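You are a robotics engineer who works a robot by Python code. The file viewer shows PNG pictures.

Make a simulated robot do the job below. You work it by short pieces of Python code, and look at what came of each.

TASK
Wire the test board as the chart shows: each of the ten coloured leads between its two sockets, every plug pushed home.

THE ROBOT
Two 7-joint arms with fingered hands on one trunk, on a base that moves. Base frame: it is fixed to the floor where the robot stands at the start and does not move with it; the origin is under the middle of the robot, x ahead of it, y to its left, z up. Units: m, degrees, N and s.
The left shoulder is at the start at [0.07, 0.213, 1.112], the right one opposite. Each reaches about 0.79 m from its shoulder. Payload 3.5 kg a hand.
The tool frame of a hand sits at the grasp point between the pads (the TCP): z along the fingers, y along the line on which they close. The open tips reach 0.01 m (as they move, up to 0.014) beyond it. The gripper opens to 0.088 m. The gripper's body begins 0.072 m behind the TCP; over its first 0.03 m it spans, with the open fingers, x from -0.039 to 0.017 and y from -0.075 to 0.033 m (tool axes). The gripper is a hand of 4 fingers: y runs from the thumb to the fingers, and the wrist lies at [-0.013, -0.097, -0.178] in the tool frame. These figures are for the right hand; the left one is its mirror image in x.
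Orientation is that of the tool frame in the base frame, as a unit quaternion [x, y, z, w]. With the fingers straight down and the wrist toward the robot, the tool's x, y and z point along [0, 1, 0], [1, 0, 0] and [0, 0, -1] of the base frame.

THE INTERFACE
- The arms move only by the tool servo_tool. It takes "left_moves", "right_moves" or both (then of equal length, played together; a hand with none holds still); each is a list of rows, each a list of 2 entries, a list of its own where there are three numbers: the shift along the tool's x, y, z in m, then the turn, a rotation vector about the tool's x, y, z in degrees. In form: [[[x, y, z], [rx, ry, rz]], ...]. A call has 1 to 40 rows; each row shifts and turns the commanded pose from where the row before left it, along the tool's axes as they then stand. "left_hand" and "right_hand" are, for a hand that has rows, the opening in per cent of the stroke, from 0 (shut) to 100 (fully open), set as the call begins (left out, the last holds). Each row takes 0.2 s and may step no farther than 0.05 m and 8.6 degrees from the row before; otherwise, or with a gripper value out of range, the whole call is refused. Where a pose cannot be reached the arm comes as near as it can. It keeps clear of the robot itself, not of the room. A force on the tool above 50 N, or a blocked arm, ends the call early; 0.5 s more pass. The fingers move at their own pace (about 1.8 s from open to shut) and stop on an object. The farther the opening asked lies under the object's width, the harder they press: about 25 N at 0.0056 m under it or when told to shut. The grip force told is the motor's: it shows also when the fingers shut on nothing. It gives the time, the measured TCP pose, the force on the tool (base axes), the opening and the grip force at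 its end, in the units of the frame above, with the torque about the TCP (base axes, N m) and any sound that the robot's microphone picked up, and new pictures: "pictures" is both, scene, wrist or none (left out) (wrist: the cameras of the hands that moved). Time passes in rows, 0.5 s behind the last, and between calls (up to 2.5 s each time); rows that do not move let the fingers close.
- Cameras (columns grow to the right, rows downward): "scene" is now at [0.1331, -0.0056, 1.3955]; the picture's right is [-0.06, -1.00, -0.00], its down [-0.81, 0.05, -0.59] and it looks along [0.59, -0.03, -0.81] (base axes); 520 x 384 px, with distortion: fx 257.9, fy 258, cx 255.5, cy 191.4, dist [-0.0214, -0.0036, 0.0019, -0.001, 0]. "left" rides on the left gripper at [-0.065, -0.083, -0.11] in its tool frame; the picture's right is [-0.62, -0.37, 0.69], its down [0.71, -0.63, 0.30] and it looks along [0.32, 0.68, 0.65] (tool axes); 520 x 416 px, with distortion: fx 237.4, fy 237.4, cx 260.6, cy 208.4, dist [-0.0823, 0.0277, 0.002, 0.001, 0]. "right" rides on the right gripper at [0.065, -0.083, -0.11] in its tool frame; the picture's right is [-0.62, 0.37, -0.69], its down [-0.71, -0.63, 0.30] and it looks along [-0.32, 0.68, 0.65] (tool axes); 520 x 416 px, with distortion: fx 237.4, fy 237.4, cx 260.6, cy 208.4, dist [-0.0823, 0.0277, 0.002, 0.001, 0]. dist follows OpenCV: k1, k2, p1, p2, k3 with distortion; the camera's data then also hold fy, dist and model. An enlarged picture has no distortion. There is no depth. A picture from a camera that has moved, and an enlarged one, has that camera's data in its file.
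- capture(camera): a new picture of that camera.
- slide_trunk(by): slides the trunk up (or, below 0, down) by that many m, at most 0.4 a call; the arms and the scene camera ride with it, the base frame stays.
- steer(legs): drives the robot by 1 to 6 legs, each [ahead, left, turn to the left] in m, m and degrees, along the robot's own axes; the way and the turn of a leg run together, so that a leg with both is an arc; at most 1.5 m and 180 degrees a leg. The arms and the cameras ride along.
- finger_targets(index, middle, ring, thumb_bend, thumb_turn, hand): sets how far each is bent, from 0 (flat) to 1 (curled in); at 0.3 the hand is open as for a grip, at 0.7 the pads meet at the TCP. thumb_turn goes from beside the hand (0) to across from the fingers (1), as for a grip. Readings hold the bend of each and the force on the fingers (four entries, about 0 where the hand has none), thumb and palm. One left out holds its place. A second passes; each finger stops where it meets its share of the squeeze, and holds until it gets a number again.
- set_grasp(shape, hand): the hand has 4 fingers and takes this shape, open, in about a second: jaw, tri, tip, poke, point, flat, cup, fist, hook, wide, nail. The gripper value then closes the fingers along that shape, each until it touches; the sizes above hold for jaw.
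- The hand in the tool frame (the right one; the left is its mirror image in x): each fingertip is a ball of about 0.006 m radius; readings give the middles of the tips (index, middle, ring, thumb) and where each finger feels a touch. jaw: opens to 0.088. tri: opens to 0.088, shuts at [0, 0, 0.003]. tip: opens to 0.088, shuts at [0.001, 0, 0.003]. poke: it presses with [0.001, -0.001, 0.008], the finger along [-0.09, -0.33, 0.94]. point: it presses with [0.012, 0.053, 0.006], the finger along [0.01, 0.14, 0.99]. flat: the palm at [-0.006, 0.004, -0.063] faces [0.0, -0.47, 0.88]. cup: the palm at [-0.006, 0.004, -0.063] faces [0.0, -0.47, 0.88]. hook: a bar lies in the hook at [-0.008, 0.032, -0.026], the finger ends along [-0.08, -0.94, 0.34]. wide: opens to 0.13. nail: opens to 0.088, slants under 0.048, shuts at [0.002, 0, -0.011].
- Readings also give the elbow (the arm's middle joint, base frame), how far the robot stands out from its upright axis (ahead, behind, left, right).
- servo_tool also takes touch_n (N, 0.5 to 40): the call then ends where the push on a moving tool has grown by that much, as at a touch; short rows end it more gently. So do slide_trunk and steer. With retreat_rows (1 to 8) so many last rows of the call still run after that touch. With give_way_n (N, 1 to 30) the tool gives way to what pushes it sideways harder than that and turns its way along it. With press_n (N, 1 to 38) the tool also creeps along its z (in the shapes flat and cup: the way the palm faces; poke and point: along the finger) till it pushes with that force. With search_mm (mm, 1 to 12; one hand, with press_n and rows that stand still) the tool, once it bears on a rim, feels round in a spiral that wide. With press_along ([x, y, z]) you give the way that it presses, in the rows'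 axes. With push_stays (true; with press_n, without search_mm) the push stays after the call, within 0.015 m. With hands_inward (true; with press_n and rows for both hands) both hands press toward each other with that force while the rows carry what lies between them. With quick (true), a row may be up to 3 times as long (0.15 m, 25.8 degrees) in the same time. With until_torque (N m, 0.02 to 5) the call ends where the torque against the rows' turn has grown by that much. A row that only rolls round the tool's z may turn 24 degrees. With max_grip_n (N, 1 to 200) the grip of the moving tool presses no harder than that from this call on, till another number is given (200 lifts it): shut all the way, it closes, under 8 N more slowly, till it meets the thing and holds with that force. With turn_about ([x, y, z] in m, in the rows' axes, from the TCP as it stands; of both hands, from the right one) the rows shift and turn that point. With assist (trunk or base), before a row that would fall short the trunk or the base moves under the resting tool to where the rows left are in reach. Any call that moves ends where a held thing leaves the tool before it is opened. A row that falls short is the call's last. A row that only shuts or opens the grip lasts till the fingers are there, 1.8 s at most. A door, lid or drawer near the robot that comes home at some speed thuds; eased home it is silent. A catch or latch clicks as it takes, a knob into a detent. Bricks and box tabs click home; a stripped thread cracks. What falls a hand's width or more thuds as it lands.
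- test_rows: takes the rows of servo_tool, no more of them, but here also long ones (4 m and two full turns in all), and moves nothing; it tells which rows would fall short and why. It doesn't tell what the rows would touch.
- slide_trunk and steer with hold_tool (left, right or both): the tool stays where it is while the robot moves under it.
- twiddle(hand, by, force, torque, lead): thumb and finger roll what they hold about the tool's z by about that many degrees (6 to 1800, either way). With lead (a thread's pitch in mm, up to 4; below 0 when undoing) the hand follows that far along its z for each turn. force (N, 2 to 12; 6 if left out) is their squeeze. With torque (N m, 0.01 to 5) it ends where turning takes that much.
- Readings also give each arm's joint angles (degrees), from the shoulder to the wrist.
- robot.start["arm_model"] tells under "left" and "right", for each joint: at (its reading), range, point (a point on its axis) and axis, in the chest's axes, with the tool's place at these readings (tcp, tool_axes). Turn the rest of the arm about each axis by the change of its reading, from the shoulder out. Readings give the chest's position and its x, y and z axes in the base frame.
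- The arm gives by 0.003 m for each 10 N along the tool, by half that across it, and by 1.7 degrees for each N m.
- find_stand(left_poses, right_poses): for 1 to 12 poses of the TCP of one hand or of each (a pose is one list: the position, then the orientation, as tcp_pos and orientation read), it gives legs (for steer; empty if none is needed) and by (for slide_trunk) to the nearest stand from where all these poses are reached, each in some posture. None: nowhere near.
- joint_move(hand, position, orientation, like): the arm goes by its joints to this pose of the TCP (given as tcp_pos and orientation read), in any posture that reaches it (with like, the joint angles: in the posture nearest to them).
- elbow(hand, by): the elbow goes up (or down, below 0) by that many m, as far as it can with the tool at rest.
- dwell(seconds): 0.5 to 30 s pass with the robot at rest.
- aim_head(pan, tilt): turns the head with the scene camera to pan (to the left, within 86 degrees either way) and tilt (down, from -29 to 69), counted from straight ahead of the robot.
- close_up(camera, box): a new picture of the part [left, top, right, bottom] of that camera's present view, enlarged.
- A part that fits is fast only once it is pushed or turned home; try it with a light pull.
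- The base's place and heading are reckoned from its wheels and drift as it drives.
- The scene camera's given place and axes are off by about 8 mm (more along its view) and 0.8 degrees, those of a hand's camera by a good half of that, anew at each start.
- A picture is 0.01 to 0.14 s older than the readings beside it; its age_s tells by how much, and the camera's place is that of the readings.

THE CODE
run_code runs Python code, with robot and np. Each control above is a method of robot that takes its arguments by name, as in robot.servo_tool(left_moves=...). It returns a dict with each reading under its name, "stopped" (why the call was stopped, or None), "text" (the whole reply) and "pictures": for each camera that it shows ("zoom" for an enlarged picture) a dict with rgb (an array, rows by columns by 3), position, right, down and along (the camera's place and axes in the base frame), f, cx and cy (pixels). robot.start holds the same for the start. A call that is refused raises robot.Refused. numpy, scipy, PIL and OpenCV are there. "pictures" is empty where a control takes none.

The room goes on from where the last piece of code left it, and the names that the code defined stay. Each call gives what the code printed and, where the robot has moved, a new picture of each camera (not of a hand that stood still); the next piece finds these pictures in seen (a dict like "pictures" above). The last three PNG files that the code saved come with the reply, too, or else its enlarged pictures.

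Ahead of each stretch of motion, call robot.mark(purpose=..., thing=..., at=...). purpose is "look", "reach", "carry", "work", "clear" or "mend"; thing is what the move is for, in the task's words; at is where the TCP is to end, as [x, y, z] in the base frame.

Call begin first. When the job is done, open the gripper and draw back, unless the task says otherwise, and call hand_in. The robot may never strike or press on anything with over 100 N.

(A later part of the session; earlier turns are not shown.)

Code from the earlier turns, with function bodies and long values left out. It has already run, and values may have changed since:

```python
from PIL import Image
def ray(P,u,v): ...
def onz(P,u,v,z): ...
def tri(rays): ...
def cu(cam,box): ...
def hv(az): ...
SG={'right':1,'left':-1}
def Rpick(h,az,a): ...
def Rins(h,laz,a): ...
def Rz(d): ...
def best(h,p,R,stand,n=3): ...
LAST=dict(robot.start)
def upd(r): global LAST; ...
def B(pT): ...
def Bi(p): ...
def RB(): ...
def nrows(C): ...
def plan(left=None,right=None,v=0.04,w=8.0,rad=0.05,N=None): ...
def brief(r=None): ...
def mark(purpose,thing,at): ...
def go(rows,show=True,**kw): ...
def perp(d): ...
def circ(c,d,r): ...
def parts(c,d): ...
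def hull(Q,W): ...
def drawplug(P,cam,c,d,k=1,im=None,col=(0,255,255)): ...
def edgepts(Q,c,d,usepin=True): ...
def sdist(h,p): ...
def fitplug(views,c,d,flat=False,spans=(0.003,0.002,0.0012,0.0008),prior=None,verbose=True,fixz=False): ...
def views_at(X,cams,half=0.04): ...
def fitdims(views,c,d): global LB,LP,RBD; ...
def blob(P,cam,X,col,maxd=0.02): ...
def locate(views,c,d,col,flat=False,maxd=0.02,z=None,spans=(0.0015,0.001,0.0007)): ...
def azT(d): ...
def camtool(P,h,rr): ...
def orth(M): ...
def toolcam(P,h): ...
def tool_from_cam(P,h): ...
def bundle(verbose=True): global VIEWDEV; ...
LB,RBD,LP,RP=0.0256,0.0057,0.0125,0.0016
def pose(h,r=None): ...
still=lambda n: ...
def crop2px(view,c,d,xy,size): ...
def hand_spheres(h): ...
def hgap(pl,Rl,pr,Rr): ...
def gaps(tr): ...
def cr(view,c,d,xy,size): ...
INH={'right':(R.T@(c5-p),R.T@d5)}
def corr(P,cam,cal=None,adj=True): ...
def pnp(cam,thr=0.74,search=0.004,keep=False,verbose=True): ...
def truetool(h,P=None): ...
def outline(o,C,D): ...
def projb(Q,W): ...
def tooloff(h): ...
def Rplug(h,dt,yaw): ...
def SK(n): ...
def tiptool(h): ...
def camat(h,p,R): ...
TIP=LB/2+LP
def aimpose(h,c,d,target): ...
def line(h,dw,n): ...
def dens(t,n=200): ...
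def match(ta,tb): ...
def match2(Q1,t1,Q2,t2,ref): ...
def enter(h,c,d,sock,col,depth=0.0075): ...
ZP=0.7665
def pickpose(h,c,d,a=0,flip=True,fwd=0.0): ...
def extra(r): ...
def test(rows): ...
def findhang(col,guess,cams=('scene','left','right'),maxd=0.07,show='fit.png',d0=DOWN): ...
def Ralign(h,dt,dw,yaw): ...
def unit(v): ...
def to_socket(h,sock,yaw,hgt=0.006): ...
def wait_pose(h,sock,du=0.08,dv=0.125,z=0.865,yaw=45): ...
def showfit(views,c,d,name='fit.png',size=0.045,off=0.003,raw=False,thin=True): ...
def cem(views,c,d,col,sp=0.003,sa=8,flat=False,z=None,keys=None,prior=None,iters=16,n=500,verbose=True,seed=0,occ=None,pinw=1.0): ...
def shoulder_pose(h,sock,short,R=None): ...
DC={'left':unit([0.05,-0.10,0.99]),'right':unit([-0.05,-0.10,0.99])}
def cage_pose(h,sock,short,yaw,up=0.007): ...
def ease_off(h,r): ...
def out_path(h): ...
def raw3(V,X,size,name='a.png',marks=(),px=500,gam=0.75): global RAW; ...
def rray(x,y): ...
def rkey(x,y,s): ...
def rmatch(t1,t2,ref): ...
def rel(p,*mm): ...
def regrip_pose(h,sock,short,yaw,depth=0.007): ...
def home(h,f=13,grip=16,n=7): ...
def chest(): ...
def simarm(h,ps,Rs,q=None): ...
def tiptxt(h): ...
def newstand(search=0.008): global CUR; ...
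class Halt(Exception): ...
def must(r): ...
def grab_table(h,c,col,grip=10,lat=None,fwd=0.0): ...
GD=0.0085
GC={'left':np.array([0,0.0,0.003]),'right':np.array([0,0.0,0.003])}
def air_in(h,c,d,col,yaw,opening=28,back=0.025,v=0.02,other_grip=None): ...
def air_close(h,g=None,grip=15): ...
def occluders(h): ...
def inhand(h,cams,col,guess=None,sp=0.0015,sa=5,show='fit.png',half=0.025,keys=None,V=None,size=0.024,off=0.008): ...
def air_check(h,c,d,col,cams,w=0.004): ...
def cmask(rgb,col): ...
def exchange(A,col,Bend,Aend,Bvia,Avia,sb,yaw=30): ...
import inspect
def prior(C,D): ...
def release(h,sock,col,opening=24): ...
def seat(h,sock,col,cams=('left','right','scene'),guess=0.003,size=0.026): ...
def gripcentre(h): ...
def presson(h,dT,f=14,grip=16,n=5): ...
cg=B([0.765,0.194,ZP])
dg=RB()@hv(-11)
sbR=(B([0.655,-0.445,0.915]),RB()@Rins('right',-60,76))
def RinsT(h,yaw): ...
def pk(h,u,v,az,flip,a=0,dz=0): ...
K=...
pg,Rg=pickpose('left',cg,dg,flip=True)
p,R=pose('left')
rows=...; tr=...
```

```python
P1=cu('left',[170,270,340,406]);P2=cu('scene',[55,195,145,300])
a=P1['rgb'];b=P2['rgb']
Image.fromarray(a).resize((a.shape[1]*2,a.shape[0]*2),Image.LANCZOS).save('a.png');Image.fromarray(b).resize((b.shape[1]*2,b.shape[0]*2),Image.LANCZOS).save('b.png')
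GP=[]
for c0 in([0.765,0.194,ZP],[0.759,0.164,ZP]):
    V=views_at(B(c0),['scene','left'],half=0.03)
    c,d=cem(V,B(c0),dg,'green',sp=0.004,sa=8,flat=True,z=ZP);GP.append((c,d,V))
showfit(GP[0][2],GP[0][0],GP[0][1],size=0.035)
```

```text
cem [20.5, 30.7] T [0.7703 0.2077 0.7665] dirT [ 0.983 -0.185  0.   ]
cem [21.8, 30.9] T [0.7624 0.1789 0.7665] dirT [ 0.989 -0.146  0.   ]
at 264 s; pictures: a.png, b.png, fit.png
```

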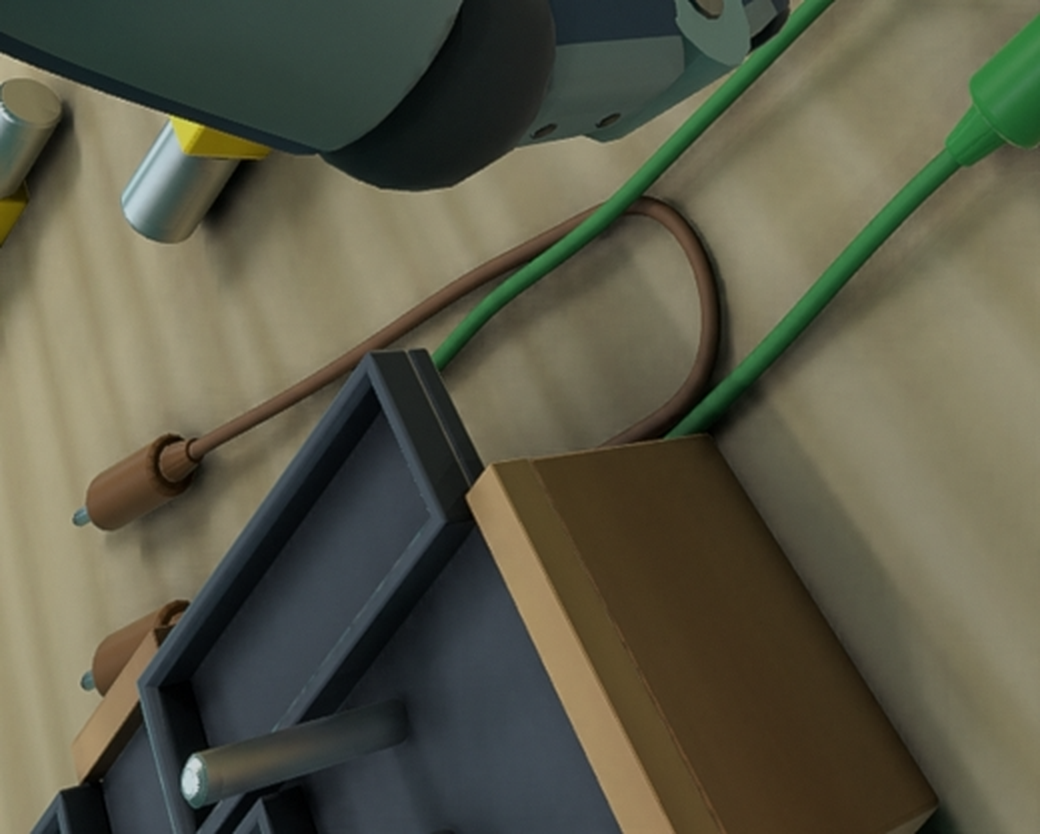

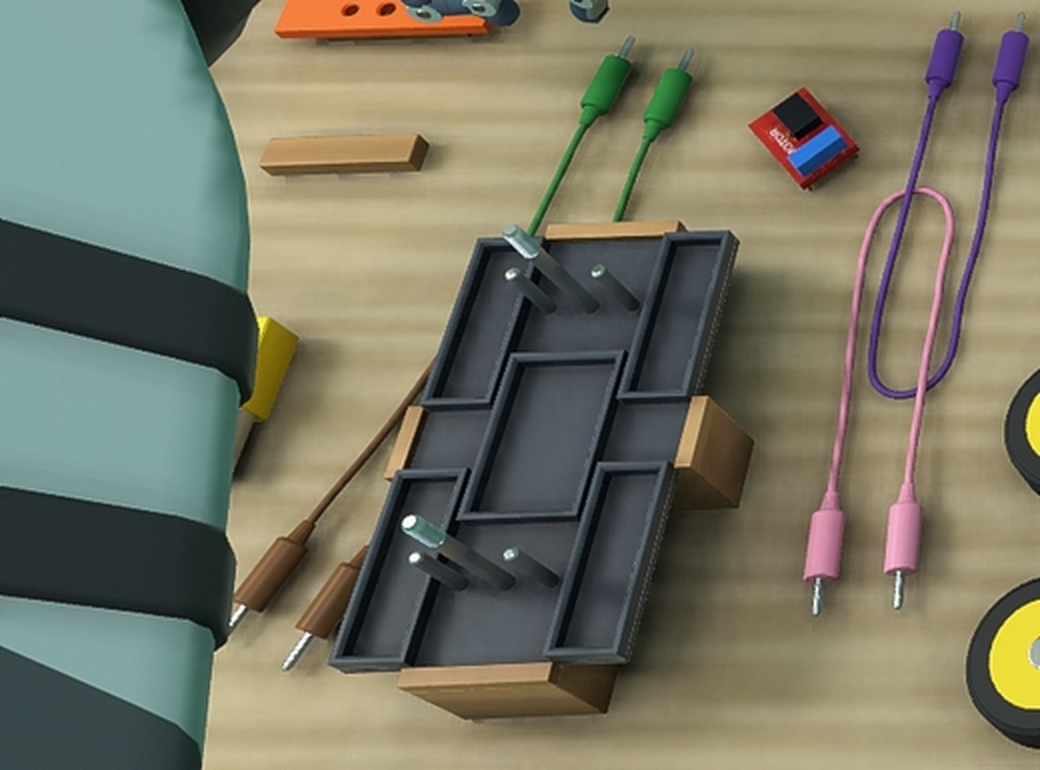

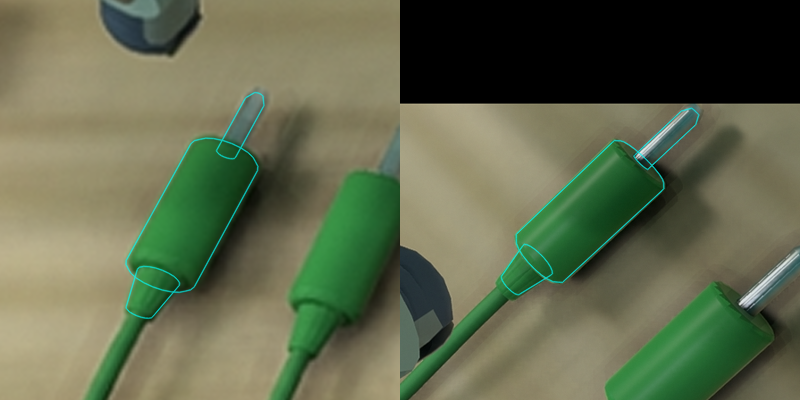

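```python
Ql=corr(P1,'left');Qs=corr(P2,'scene')
def t2(a,b):
    X,e=tri([ray(Ql,a[0]/2,a[1]/2),ray(Qs,b[0]/2,b[1]/2)]);return np.round(Bi(X),3),np.round(np.array(e)*1000,1)
print('chassis BL',t2((370,352),(478,240)));print('stand back L',t2((470,495),(547,238)));print('pin top',t2((195,780),(513,275)))
for nm,q in dict(standfoot=(710,437),standfoot2=(935,812),brownapex=(712,320),greenR=(680,430),greenL=(440,360),brownplug=(138,482),brownplug2=(130,645)).items():
    print(nm,np.round(Bi(onz(Ql,q[0]/2,q[1]/2,0.7625)),3))
zc=t2((370,352),(478,240))[0][2]
for nm,q in dict(FL=(332,660),FR=(628,655),BR=(738,233),standL1=(408,408),standL2=(388,472),pin1=(515,235),pin2=(412,527)).items():
    print(nm,np.round(Bi(onz(Qs,q[0]/2,q[1]/2,zc if nm[:3]!='pin' else zc+0.05)),3))
```

```text
chassis BL (array([0.671, 0.212, 0.81 ]), array([0.3, 0.3]))
stand back L (array([0.673, 0.187, 0.806]), array([0.6, 0.6]))
pin top (array([0.643, 0.178, 0.834]), array([0.6, 0.6]))
standfoot [0.68  0.186 0.762]
standfoot2 [0.679 0.136 0.762]
brownapex [0.692 0.197 0.762]
greenR [0.676 0.191 0.762]
greenL [0.64  0.233 0.762]
brownplug [0.55  0.278 0.762]
brownplug2 [0.533 0.255 0.762]
FL [0.508 0.21  0.81 ]
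FR [0.506 0.109 0.81 ]
BR [0.67  0.109 0.81 ]
standL1 [0.601 0.215 0.81 ]
standL2 [0.576 0.214 0.81 ]
pin1 [0.646 0.165 0.86 ]
pin2 [0.537 0.166 0.86 ]
at 264 s; pictures: none, as the robot has not moved
```

```python
def come_down(h,c,d,col,flip=True,via=(),opening=22,v=0.02,a=0):
    if LAST[h+'_shape']!='tip': upd(robot.set_grasp(shape='tip',hand=h))
    pg,Rg=pickpose(h,c,d,a=a,flip=flip);tg=pg+[0,0,0.014]-tooloff(h)*0.7
    rows,tr=plan(**{h:list(via)+[(tg+[0,0,0.025],Rg),(tg,Rg)]},v=v,rad=0.02,N=8);assert test(rows)
    mark('reach',col+' lead',pg)
    must(go(rows,**{h+'_hand':opening}))
    V=views_at(c,[h,'scene'],half=0.028)
    c2,d2=cem(V[:1],c,d,col,sp=0.002,sa=3,flat=True,z=ZP,occ=occluders(h));showfit(V,c2,d2,size=0.03)
    p,R=truetool(h);print('shift mm',np.round(RB().T@(c2-c)*1000,1),'in tool',np.round(R.T@(c2-p)*1000,1),np.round(R.T@d2,2),tiptxt(h))
    return c2,d2
c,d=come_down('left',GP[0][0],GP[0][1],'green')
```

```text
TEST: every row is in reach
left T [0.7698 0.2053 0.7858] F [0.1, 0.1, -1.5] w 0.0202 gf 0.0 q [84.9, 14.9, 18.9, 38.3, 50.7, -14.0, 31.8] elb [0.53 0.05 1.14]
right T [ 0.6529 -0.4442  0.9164] F [-0.2, -0.1, -0.3] w 0.0363 gf 0.1 q [129.0, 13.7, -17.9, 111.8, -41.5, 1.1, -40.5] elb [ 0.49 -0.53  1.35]
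cem [24.7] T [0.7692 0.2071 0.7665] dirT [ 0.981 -0.196  0.   ]
shift mm [-1.  -0.6  0. ] in tool [ 1.   0.6 18.4] [-1.   -0.01 -0.  ] [[-0.1, 15.2, 2.5], [0.1, -17.4, 2.0]]
at 268 s; pictures: scene, left, fit.png
```

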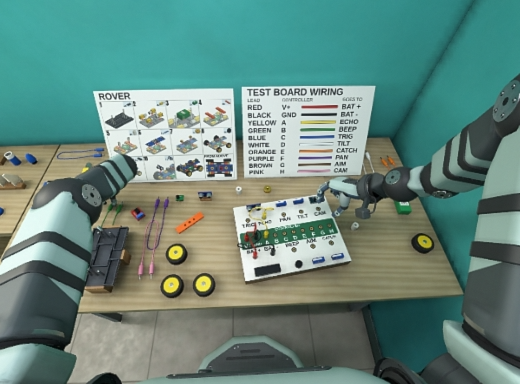

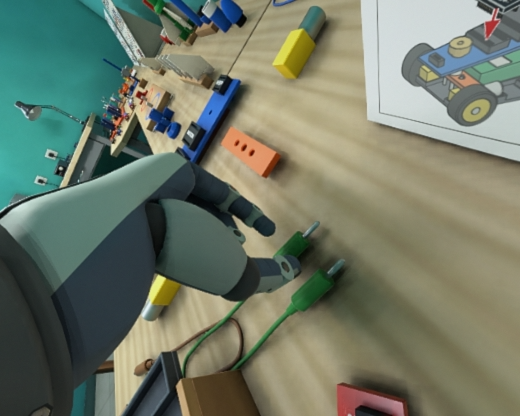

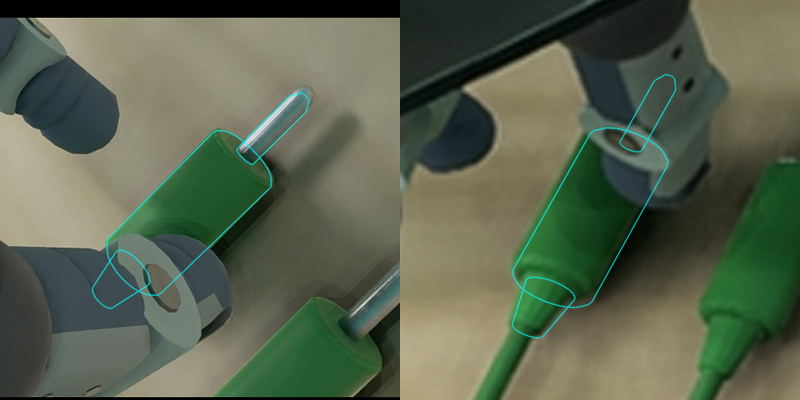

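```python
grab_table('left',c,'green')
```

```text
down F [0.0, -0.2, 4.1] [1.4, 0.1, 0.0, 0.1, 1.6, 0.0] ball z 0.7664
shut w 0.0073 F [-0.6, 2.2, 4.5] [4.6, 0.0, 0.0, 0.1, 0.7, 0.0] [[0.5, 11.9, 3.4], [-0.4, -11.0, 3.1]]
at 270 s; pictures: scene, left
```

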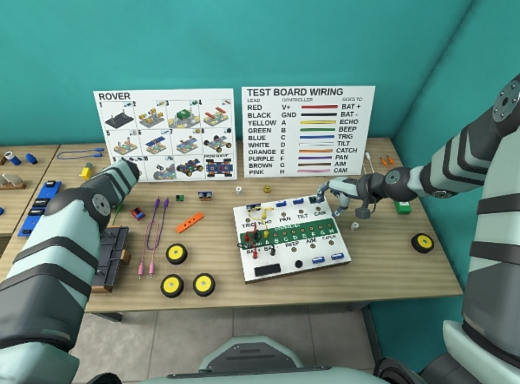

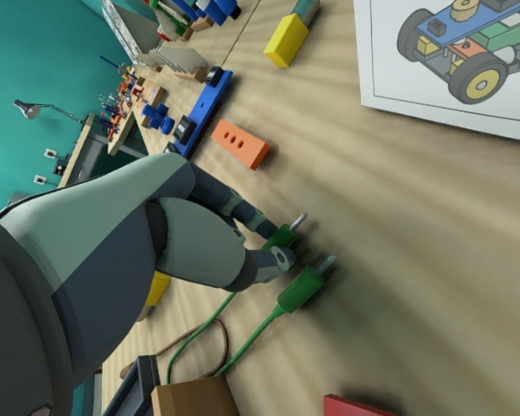

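```python
p,R=pose('left')
top=B([0.775,0.235,1.12]);Rt=RB()@Rpick('left',169-30,0)
rows,tr=plan(left=[(p+[0,0,0.03],R),(B([0.78,0.24,0.92]),R),(top,Rt)],v=0.03,rad=0.03)
rows['left_moves']=still(1)+rows['left_moves']
assert test(rows)
mark('carry','green lead',top)
must(go(rows));print(tiptxt('left'),LAST['left_finger forces'])
```

```text
TEST: every row is in reach
left T [0.7757 0.2351 1.1167] F [0.6, -0.4, 0.4] w 0.0051 gf 10.5 q [139.8, 26.8, 11.2, 69.2, 49.6, -20.6, -7.3] elb [0.44 0.11 1.38]
right T [ 0.653  -0.4439  0.9165] F [0.0, 0.2, 0.8] w 0.0363 gf 0.0 q [129.0, 13.7, -17.9, 111.7, -41.5, 1.1, -40.4] elb [ 0.49 -0.52  1.35]
[[-1.2, 10.0, 4.1], [-2.1, -9.7, 1.7]] [9.4, 0.0, 0.0, 0.1, 9.4, 0.0]
at 275 s; pictures: scene, left
```

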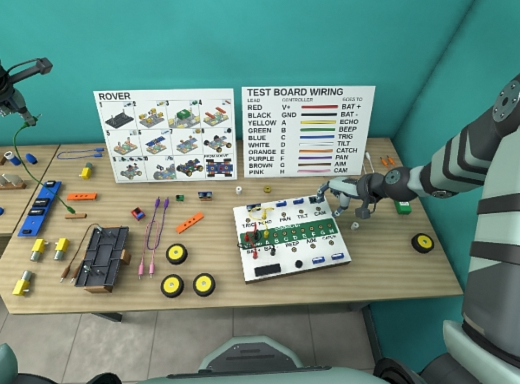

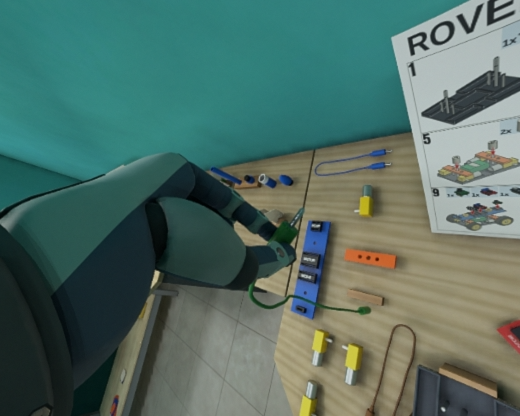

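```python
def RyawT(yaw): return RB()@Rz(yaw)@np.array([[0,1,0],[1,0,0],[0,0,-1.]]).T
A_=B([0.605,-0.35,1.18])
rows,tr=plan(left=[(B([0.73,0.08,1.175]),RyawT(0)),(B([0.65,-0.18,1.18]),RyawT(-55)),(A_,RyawT(-86))],v=0.035,rad=0.08)
print(len(rows['left_moves']),gaps(tr).min());assert test(rows) and gaps(tr).min()>0.02
mark('carry','green lead',A_)
must(go(rows));print(tiptxt('left'))
```

```text
22 0.13932819339833394
TEST: every row is in reach
left T [ 0.6026 -0.3485  1.1797] F [-0.2, 1.2, -1.0] w 0.0047 gf 9.4 q [145.5, 4.3, 53.4, 90.8, 4.9, -41.7, -51.1] elb [ 0.43 -0.02  1.43]
right T [ 0.6533 -0.4458  0.9172] F [0.3, 0.1, -0.6] w 0.0363 gf 0.1 q [128.7, 13.7, -17.8, 111.6, -41.5, 1.1, -40.5] elb [ 0.49 -0.53  1.35]
[[-0.6, 8.9, 3.9], [0.0, -9.1, 1.8]]
at 282 s; pictures: scene, left
```

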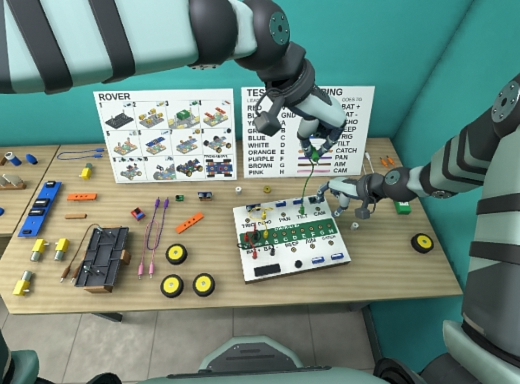

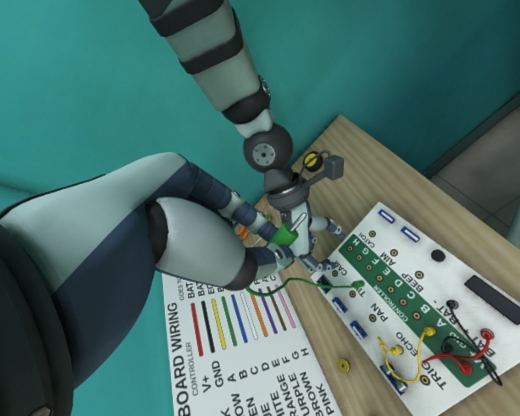

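```python
c,d,V=findhang('green',B([0.67,-0.35,0.89]))
```

```text
blob [ 0.6684 -0.3455  0.8894] miss [0.3 0.3 0.2]
cem [22.6, 26.7, 34.7] T [ 0.6686 -0.3456  0.8881] dirT [-0.056  0.014 -0.998]
at 285 s; pictures: fit.png
```

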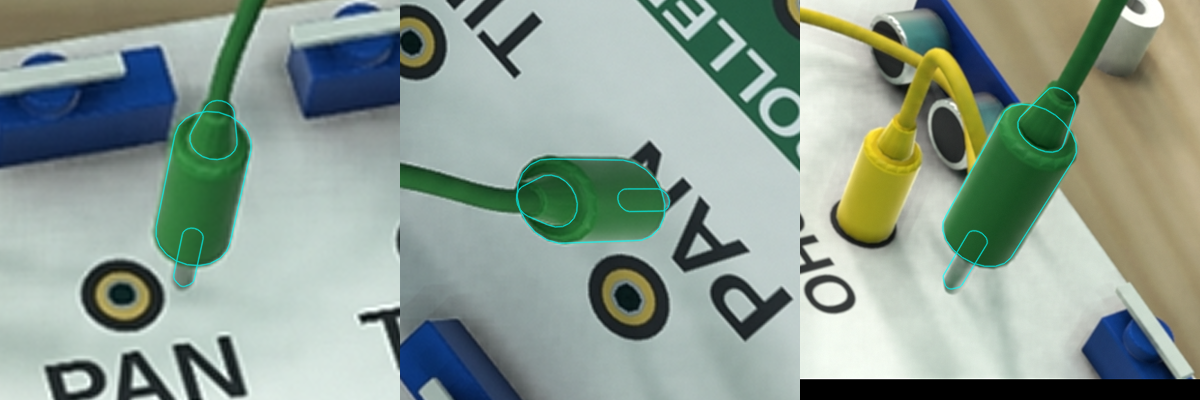

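```python
Rg=air_in('right',c,d,'green',30)
c,d,g=air_check('right',c,d,'green',['left','right'])
```

```text
rows 9 gap 0.097
TEST: every row is in reach
cem [25.3, 25.7] T [ 0.6687 -0.3385  0.8872] dirT [-0.067  0.018 -0.998]
moved mm [-1.9  6.8 -0.9] grip point in tool mm [5.6 3.1 5.2] d [-0.2299 -0.1094  0.967 ] tips [[7.7, 17.8, 3.3], [-7.3, 17.4, 2.8], [-0.5, -18.9, 2.3]]
at 287 s; pictures: scene, right, fit.png
```

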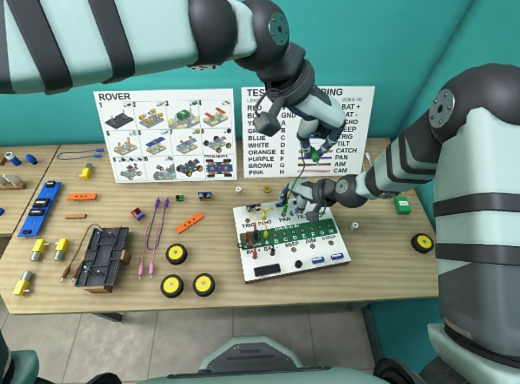

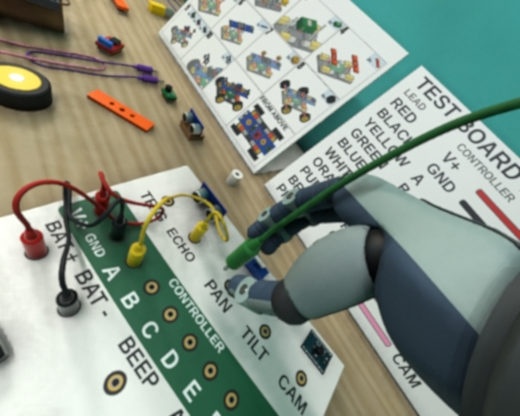

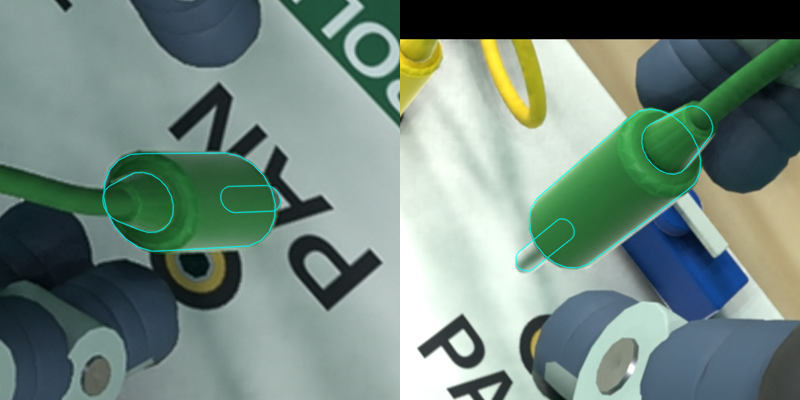

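```python
X=c-d*0.07
V2=views_at(X,['scene','left','right'],half=0.07)
raw3(V2,X,0.075,'a.png',px=480)
c,d,g=air_check('right',c,d,'green',['left','right'])
```

```text
cem [28.0, 26.2] T [ 0.6686 -0.3385  0.8874] dirT [-0.071  0.021 -0.997]
moved mm [-0.1 -0.   0.2] grip point in tool mm [5.7 3.1 5.1] d [-0.226  -0.1112  0.9677] tips [[7.7, 17.8, 3.3], [-7.3, 17.4, 2.8], [-0.5, -18.9, 2.3]]
at 287 s; pictures: a.png, fit.png
```

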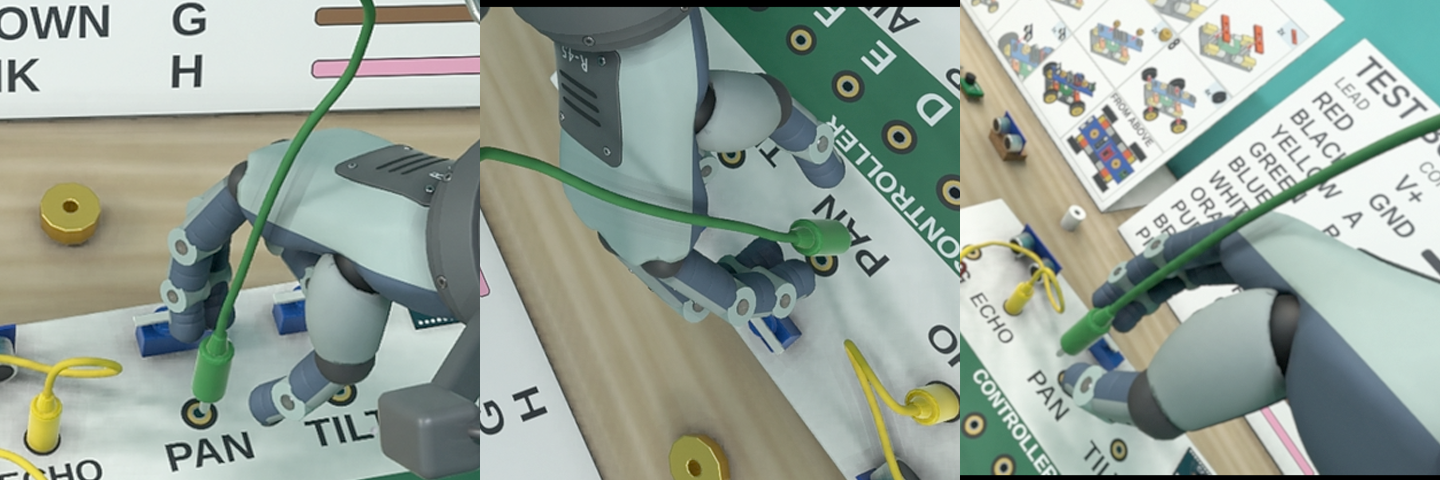

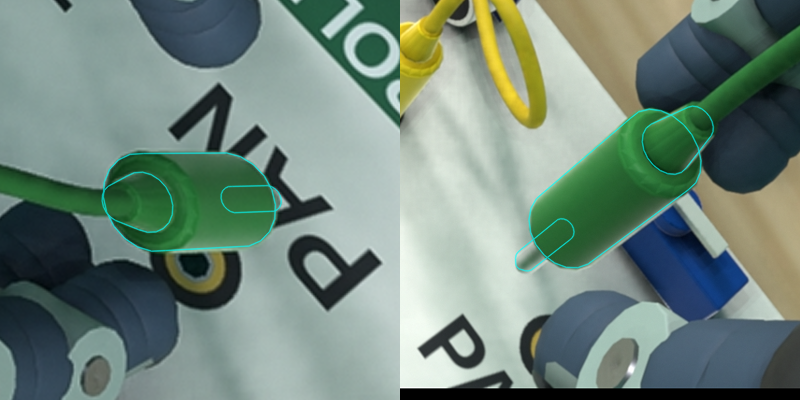

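```python
def air_close(h,g=None,grip=7):
    if g is not None:
        e=np.array(g)-GC[h];e[1]*=0.7
        if abs(e[0])>0.0012 or abs(e[2])>0.0015 or abs(e[1])>0.002:
            ry=np.degrees(e[0]/0.081) if e[0]*SG[h]>0.002 else 0.
            go({h+'_moves':[[[float(x) for x in e/2],[0,float(ry/2),0]]]*2},show=False)
    r=go({h+'_moves':still(1)},show=False,max_grip_n=grip,**{h+'_hand':0})
    print('shut w',r[h+'_grip_width'],r[h+'_finger_force'],r[h+'_finger forces'],tiptxt(h))
    dt=unit([0.14*-SG[h],-0.10,0.985]);INH[h]=(np.array([0,0.0,0.003])+dt*(LB/2-GD),dt)
air_close('right',g)
```

```text
shut w 0.0064 7.1 [4.0, 2.5, 0.0, 0.0, 5.6, 0.0] [[6.4, 8.3, 3.0], [-8.7, 3.9, 2.7], [0.5, -10.5, 1.7]]
at 290 s; pictures: scene, right
```

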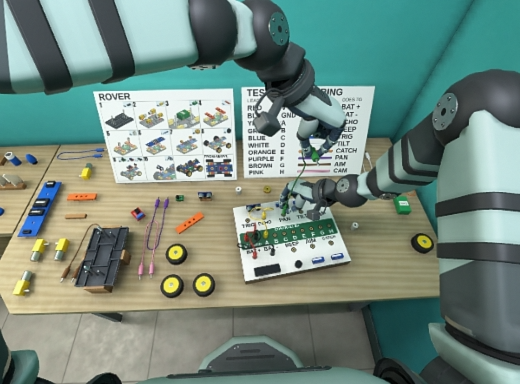

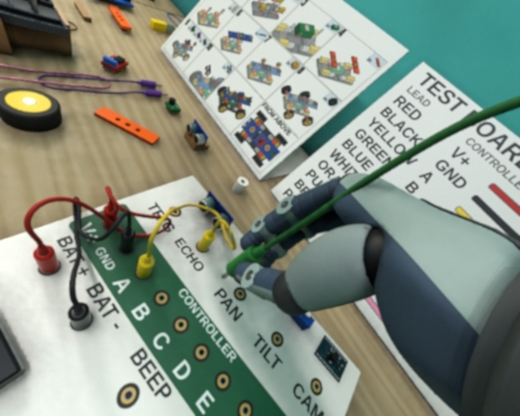

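```python
c,d,V=inhand('right',['left','right','scene'],'green')
exchange('left','green',[0.66,-0.38,1.128],[0.60,-0.265,0.998],[0.68,-0.395,0.98],[0.60,-0.23,1.09],[0.665,-0.255,0.925])
```

```text
cem [18.4, 23.4, 15.1] T [ 0.6655 -0.3369  0.8867] dirT [-0.202  0.097 -0.975]
right in hand c [ 0.0013 -0.0013  0.0086] d [-0.1577 -0.19    0.969 ] tip [-0.0027 -0.0062  0.0331] depth from rear mm 7.3
gap 0.081 dist [0.28 0.27 0.24 0.22 0.2  0.18 0.17 0.16 0.16 0.17 0.18 0.18]
TEST: every row is in reach
right [[6.4, 8.3, 3.0], [-8.7, 3.9, 2.7], [0.5, -10.5, 1.7]] 6.8
TEST: every row is in reach
left T [ 0.6651 -0.2551  0.9248] F [0.9, 0.3, -1.1] w 0.0863 gf 0.2 q [117.8, 12.3, 40.7, 107.3, 13.4, 11.7, -25.5] elb [0.52 0.02 1.31]
right T [ 0.6607 -0.3811  1.1283] F [-0.5, -0.1, 0.2] w 0.0071 gf 4.6 q [160.3, 7.8, -13.2, 113.2, -40.4, -19.9, -14.7] elb [ 0.38 -0.5   1.45]
right [[7.2, 8.0, 2.8], [-8.7, 3.9, 2.7], [-0.8, -11.2, 1.7]]
at 299 s; pictures: scene, right, left, fit.png
```

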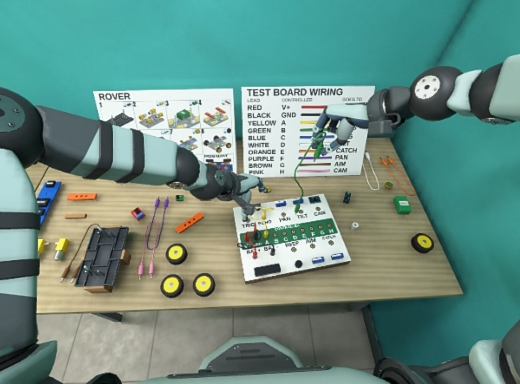

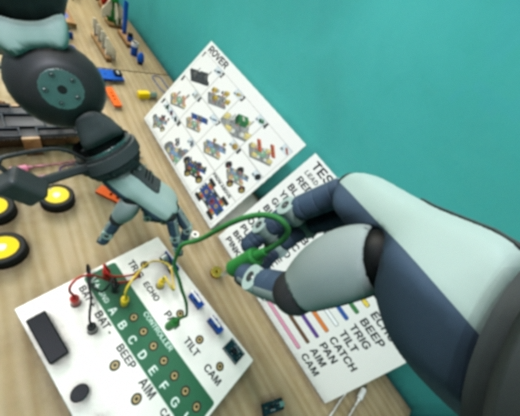

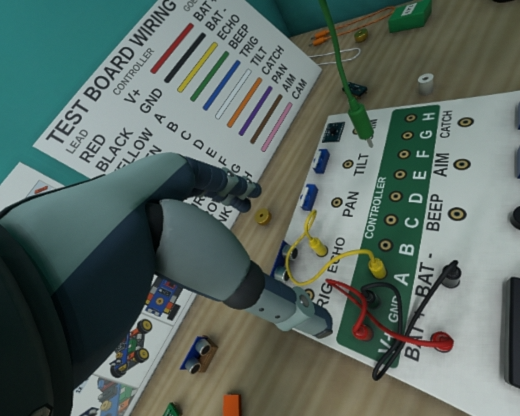

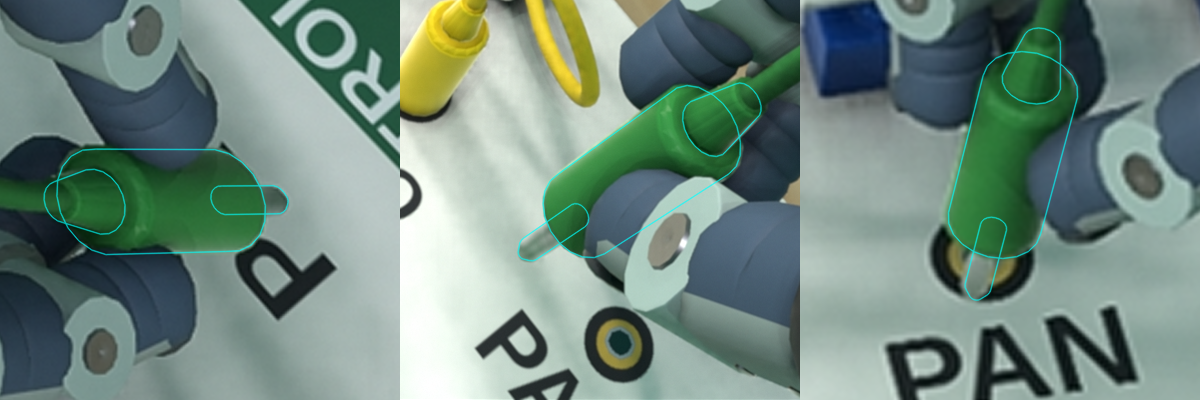

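```python
print(LAST['right_finger forces'],LAST['right_touch'])
ci,di,Vi=inhand('right',['right','scene','left'],'green',sp=0.003,sa=15,show='a.png',size=0.03)
c,d,V=findhang('green',B([0.668,-0.335,0.892]))
```

```text
[4.3, 2.7, 0.0, 0.0, 4.1, 0.0] [[0.005, 0.0049, 0.0019], [-0.0038, 0.0017, 0.0051], None, [-0.0003, -0.007, 0.0023]]
not in view left
cem [25.7, 24.3] T [ 0.6588 -0.3775  1.119 ] dirT [-0.179  0.167 -0.97 ]
right in hand c [ 0.0013 -0.0014  0.0085] d [-0.1151 -0.1295  0.9849] tip [-0.0016 -0.0046  0.0334] depth from rear mm 7.4
blob [ 0.6548 -0.3602  0.9099] miss [0.8 0.6 0.3]
cem [24.9, 36.4, 26.1] T [ 0.655  -0.3601  0.9079] dirT [-0.164  0.109 -0.98 ]
at 300 s; pictures: a.png, fit.png
```

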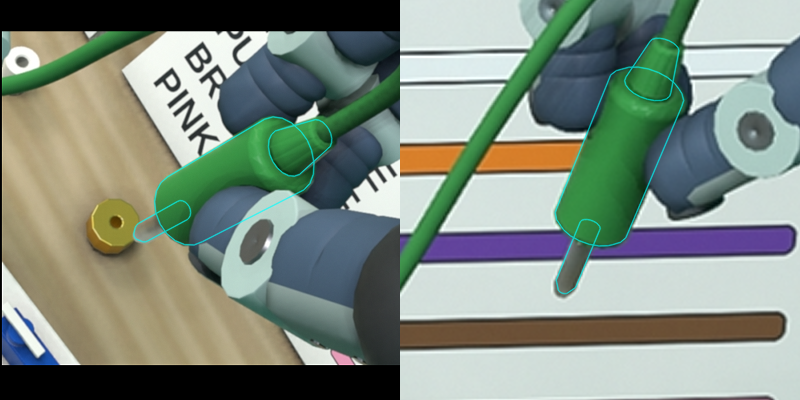

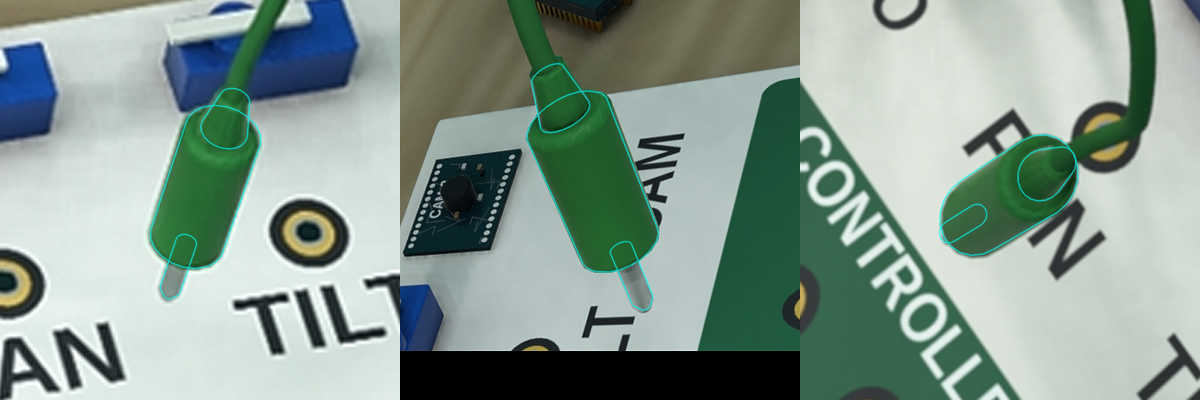

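```python
Rg=air_in('left',c,d,'green',-30)
c,d,g=air_check('left',c,d,'green',['left','right'])
```

```text
rows 9 gap 0.062
TEST: every row is in reach
cem [19.3, 21.8] T [ 0.6547 -0.3579  0.9075] dirT [-0.167  0.111 -0.98 ]
moved mm [-0.9  2.  -0.5] grip point in tool mm [ 1.8 -1.5  2.4] d [ 0.2402 -0.1082  0.9647] tips [[-7.4, 17.8, 3.2], [7.4, 18.3, 3.4], [0.0, -18.0, 1.5]]
at 303 s; pictures: scene, left, fit.png
```

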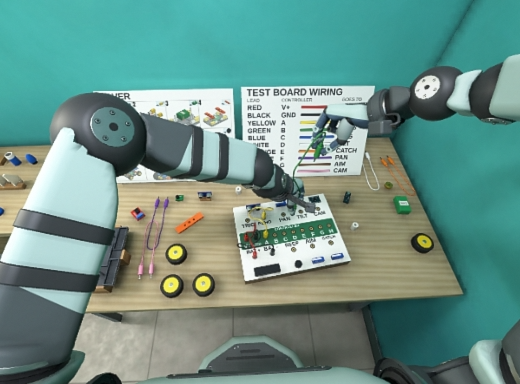

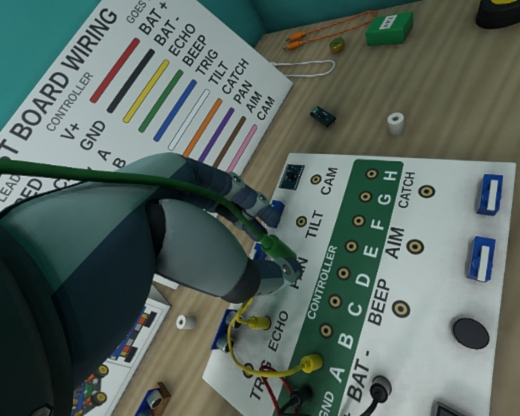

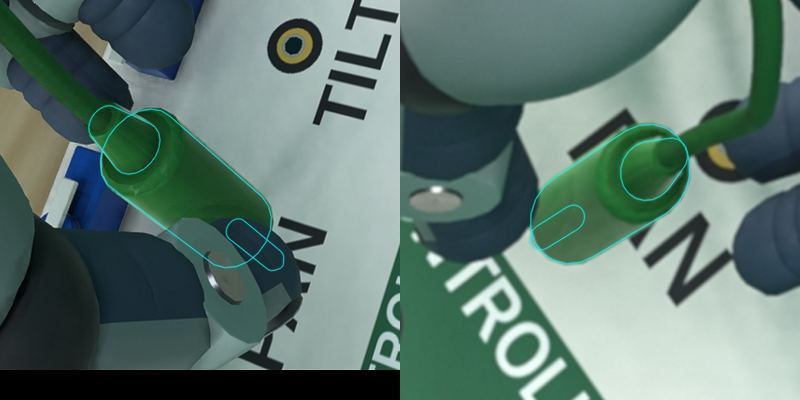

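```python
air_close('left',g)
def bring(h,sock,yaw,col,wait=None,via=(),ovia=(),v=0.03,hgt=0.006,run=True):
    o='left' if h=='right' else 'right'
    pre,Ri=to_socket(h,sock,yaw,hgt);wp,Rw=wait if wait is not None else wait_pose(o,sock)
    rows,tr=plan(**{h:[(B(x),Ri) for x in via]+[(pre+[0,0,0.03],Ri),(pre,Ri)],o:[(B(x),Rw) for x in ovia]+[(wp,Rw)]},v=v,rad=0.03)
    G=gaps(tr);print(len(G),'gap',np.round(G.min(),3),'dist',[round(float(np.linalg.norm(a-b)),2) for a,b in zip(tr['left'][0],tr['right'][0])])
    assert test(rows) and G.min()>0.02
    if not run: return rows,tr
    mark('carry',col+' lead',pre)
    must(go(rows));print(tiptxt('left'),tiptxt('right'))
bring('left','B',-15,'green',wait=wait_pose('right','B',du=0.055,dv=0.135,z=0.87),via=[[0.645,-0.328,0.895]],ovia=[[0.68,-0.46,1.03]])
```

```text
shut w 0.0035 4.9 [2.4, 1.6, 0.0, 0.1, 3.8, 0.0] [[-7.7, 7.4, 4.3], [7.2, 6.7, 2.6], [0.7, -10.7, 2.8]]
13 gap 0.067 dist [0.21, 0.21, 0.2, 0.19, 0.18, 0.18, 0.18, 0.17, 0.16, 0.16, 0.15, 0.15, 0.15]
TEST: every row is in reach
left T [ 0.6352 -0.3141  0.8376] F [0.0, 0.2, 0.4] w 0.0034 gf 6.5 q [105.6, -12.3, 41.9, 101.9, 33.9, 37.4, 7.0] elb [ 0.53 -0.1   1.25]
right T [ 0.691  -0.4494  0.8693] F [-0.7, 0.9, 0.1] w 0.0071 gf 5.2 q [115.5, 19.4, -12.3, 96.4, -46.2, -1.4, -57.2] elb [ 0.51 -0.55  1.29]
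[[-7.7, 7.4, 4.3], [7.8, 7.5, 2.9], [0.0, -10.2, 2.6]] [[7.2, 8.0, 2.8], [-8.7, 3.9, 2.7], [-0.2, -11.2, 2.0]]
at 309 s; pictures: scene, right, left
```

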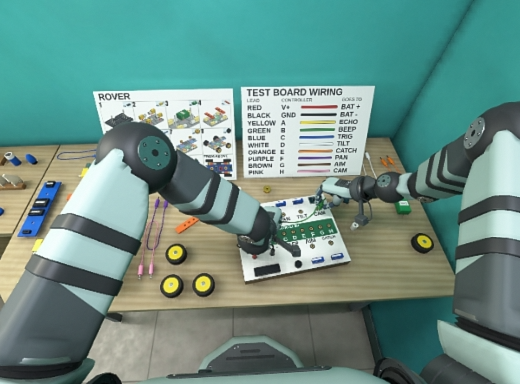

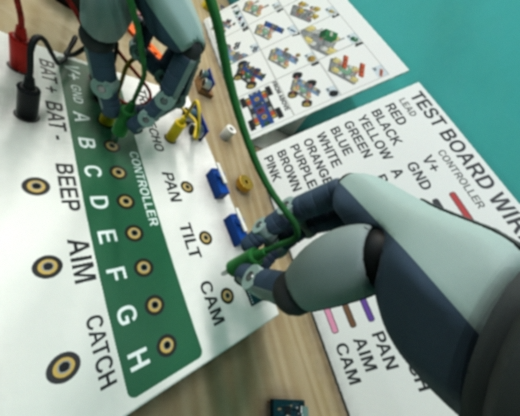

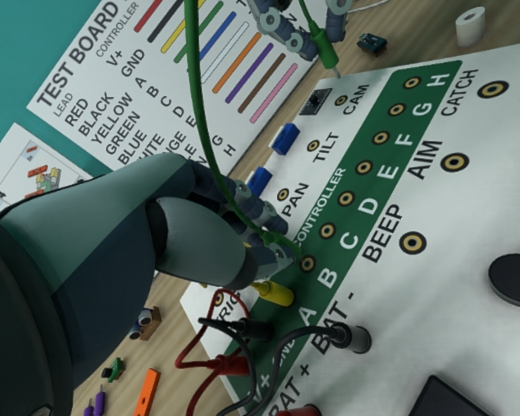

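```python
c,d,V=inhand('left',['right','left'],'green')
print('tip',Bi(c+d*TIP),'sock',Bi(SK('B')))
raw3(V,c+d*(TIP-0.008),0.02,'a.png',marks=[c+d*TIP,SK('B')],gam=0.6)
```

```text
cem [22.1, 18.7] T [ 0.636  -0.3163  0.8285] dirT [-0.004 -0.014 -1.   ]
left in hand c [-0.0006 -0.0001  0.0078] d [ 0.1241 -0.0959  0.9876] tip [ 0.0025 -0.0025  0.0328] depth from rear mm 8.1
tip [ 0.6359 -0.3166  0.8032] sock [ 0.6357 -0.3147  0.7965]
at 309 s; pictures: fit.png, a.png
```

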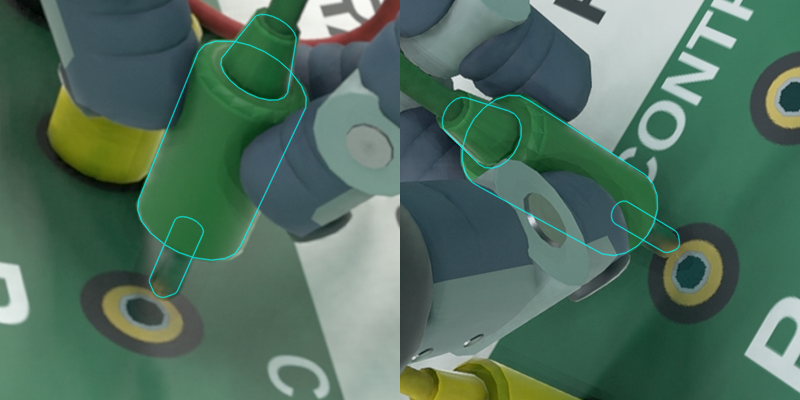

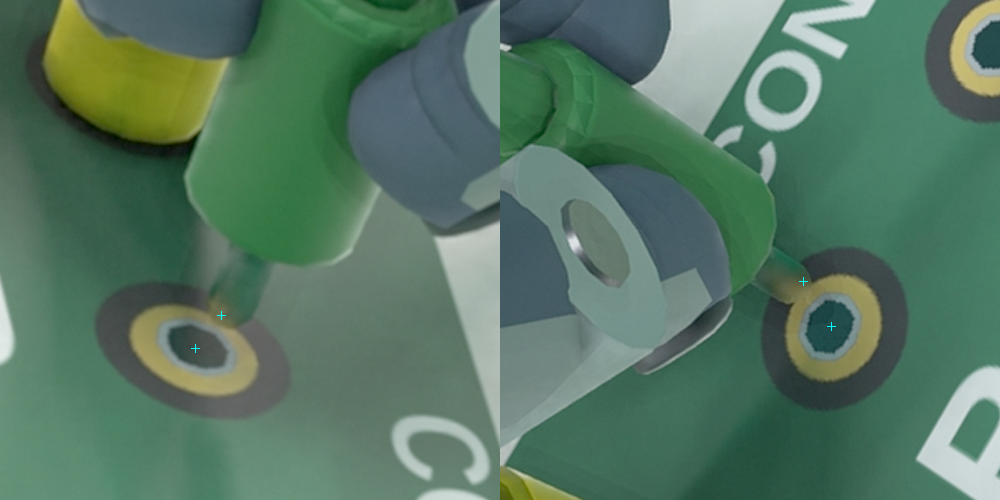

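```python
c,d,V=inhand('left',None,'green',V=V,keys=[rkey(227,320,TIP),rkey(799,290,TIP)],sp=0.0008,sa=2,show=None)
sunk,pg=enter('left',c,d,'B','green')
if sunk>0.004:
    ok=home('left',f=12,grip=12,n=7);print('snap',ok)
```

```text
cem [21.2, 18.9] T [ 0.6361 -0.3162  0.8284] dirT [ 0.002 -0.004 -1.   ]
left in hand c [-0.0005 -0.0001  0.008 ] d [ 0.1348 -0.0925  0.9865] tip [ 0.0029 -0.0024  0.033 ] depth from rear mm 7.9
STOPPED: stopped in row 8 (left hand): the force on the tool changed by as much as was asked; the commanded pose now lies on the row's line, as far along as the tool got
rows 8 tip depth mm 5.2 F [0.4, 0.1, 0.1]
pressed mm [ 2.   0.7 -6.1] F [-0.8, 2.6, 11.5] [[-9.4, 8.3, 5.7], [7.8, 5.0, 2.0], [-1.3, -8.2, 1.9]] [9.2, 10.5, 0.1, 0.0, 14.0, 0.0]
snap False
at 312 s; pictures: scene, left
```

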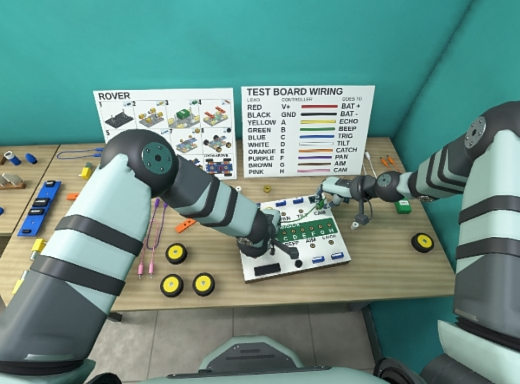

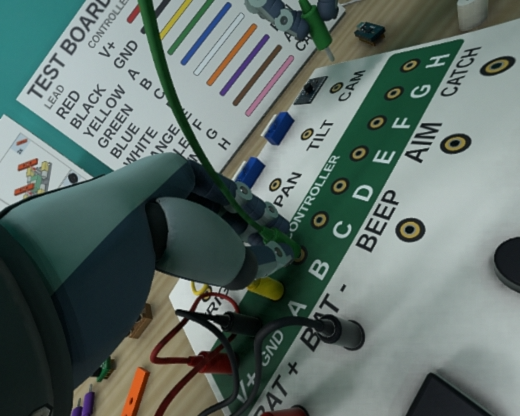

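```python
c,d,V=seat('left','B','green',cams=('left','right'))
g,rr=gripcentre('left');print(g,rr)
for nm,(p,R) in(('true',truetool('left')),('pose',pose('left'))):
    print(nm,np.round((Bi(p+R@g)-Bi(SK('B')))*1000,1))
print(RB().T@np.array(LAST['left_contact_force']),LAST['left_torque'],LAST['left_touch'])
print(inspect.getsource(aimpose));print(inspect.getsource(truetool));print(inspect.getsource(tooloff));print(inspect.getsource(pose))
```

```text
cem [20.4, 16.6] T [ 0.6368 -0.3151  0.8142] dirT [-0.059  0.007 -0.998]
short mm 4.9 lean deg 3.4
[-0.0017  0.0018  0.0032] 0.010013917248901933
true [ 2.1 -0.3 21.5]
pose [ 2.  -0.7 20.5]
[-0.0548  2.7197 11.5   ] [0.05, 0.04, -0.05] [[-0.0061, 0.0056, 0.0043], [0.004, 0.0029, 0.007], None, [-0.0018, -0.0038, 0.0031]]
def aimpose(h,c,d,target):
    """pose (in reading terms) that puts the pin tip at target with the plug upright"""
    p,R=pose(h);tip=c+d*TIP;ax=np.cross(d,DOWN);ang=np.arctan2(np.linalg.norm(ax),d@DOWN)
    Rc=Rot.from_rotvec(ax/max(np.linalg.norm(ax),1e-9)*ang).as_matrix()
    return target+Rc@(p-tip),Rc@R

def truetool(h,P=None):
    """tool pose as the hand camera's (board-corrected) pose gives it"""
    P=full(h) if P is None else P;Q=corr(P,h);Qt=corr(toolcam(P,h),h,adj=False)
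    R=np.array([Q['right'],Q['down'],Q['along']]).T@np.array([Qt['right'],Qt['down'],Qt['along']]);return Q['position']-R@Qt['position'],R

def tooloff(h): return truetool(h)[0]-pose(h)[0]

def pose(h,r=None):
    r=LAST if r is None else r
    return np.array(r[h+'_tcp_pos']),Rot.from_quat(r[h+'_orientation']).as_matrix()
at 312 s; pictures: fit.png
```

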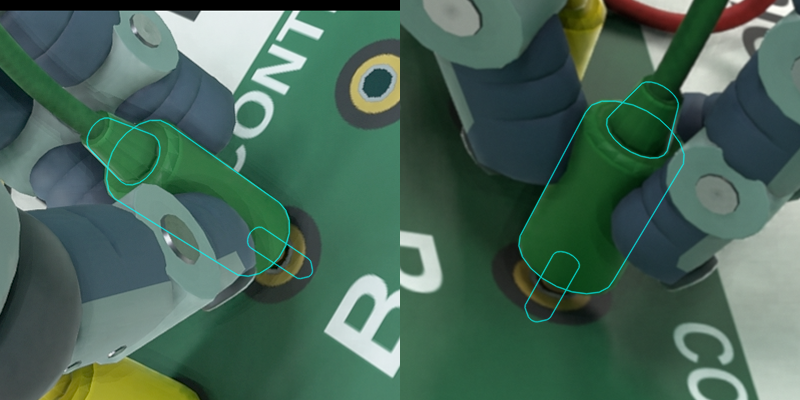

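```python
ok=presson('left',[-0.0018,0.0008],f=14,grip=13);print(ok)
```

```text
[-3.9 -0.2 -1.7] [-3.   2.2 12.9] [[-10.3, 8.6, 4.3], [8.3, 0.0, -0.1], [-0.5, -5.2, 0.7]] [11.0, 10.0, 0.0, 0.0, 13.6, 0.0]
False
at 314 s; pictures: scene, left
```

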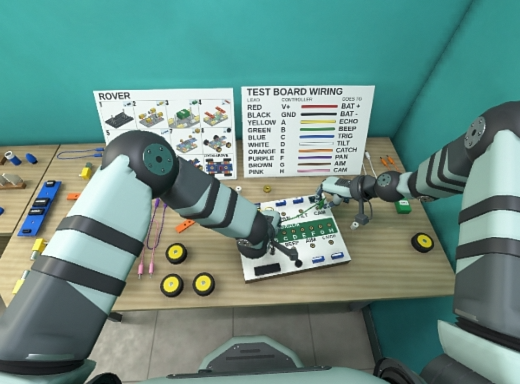

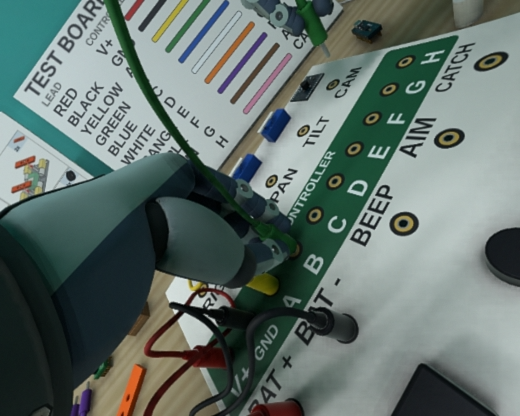

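```python
mark('mend','green lead',pose('left')[0])
ease_off('left',LAST)
r=go({'left_moves':still(3)},show=False,left_hand=20)
c,d,V=seat('left','B','green',cams=('left','right'),guess=0.005)
print(tiptxt('left'))
```

```text
eased F [-1.9, -0.1, 0.4]
cem [22.8, 23.1] T [ 0.6358 -0.3147  0.8135] dirT [-0.02 -0.   -1.  ]
short mm 4.1 lean deg 1.2
[[-6.7, 15.5, 2.8], [6.6, 14.4, 3.1], [0.1, -14.9, 2.0]]
at 316 s; pictures: scene, left, fit.png
```

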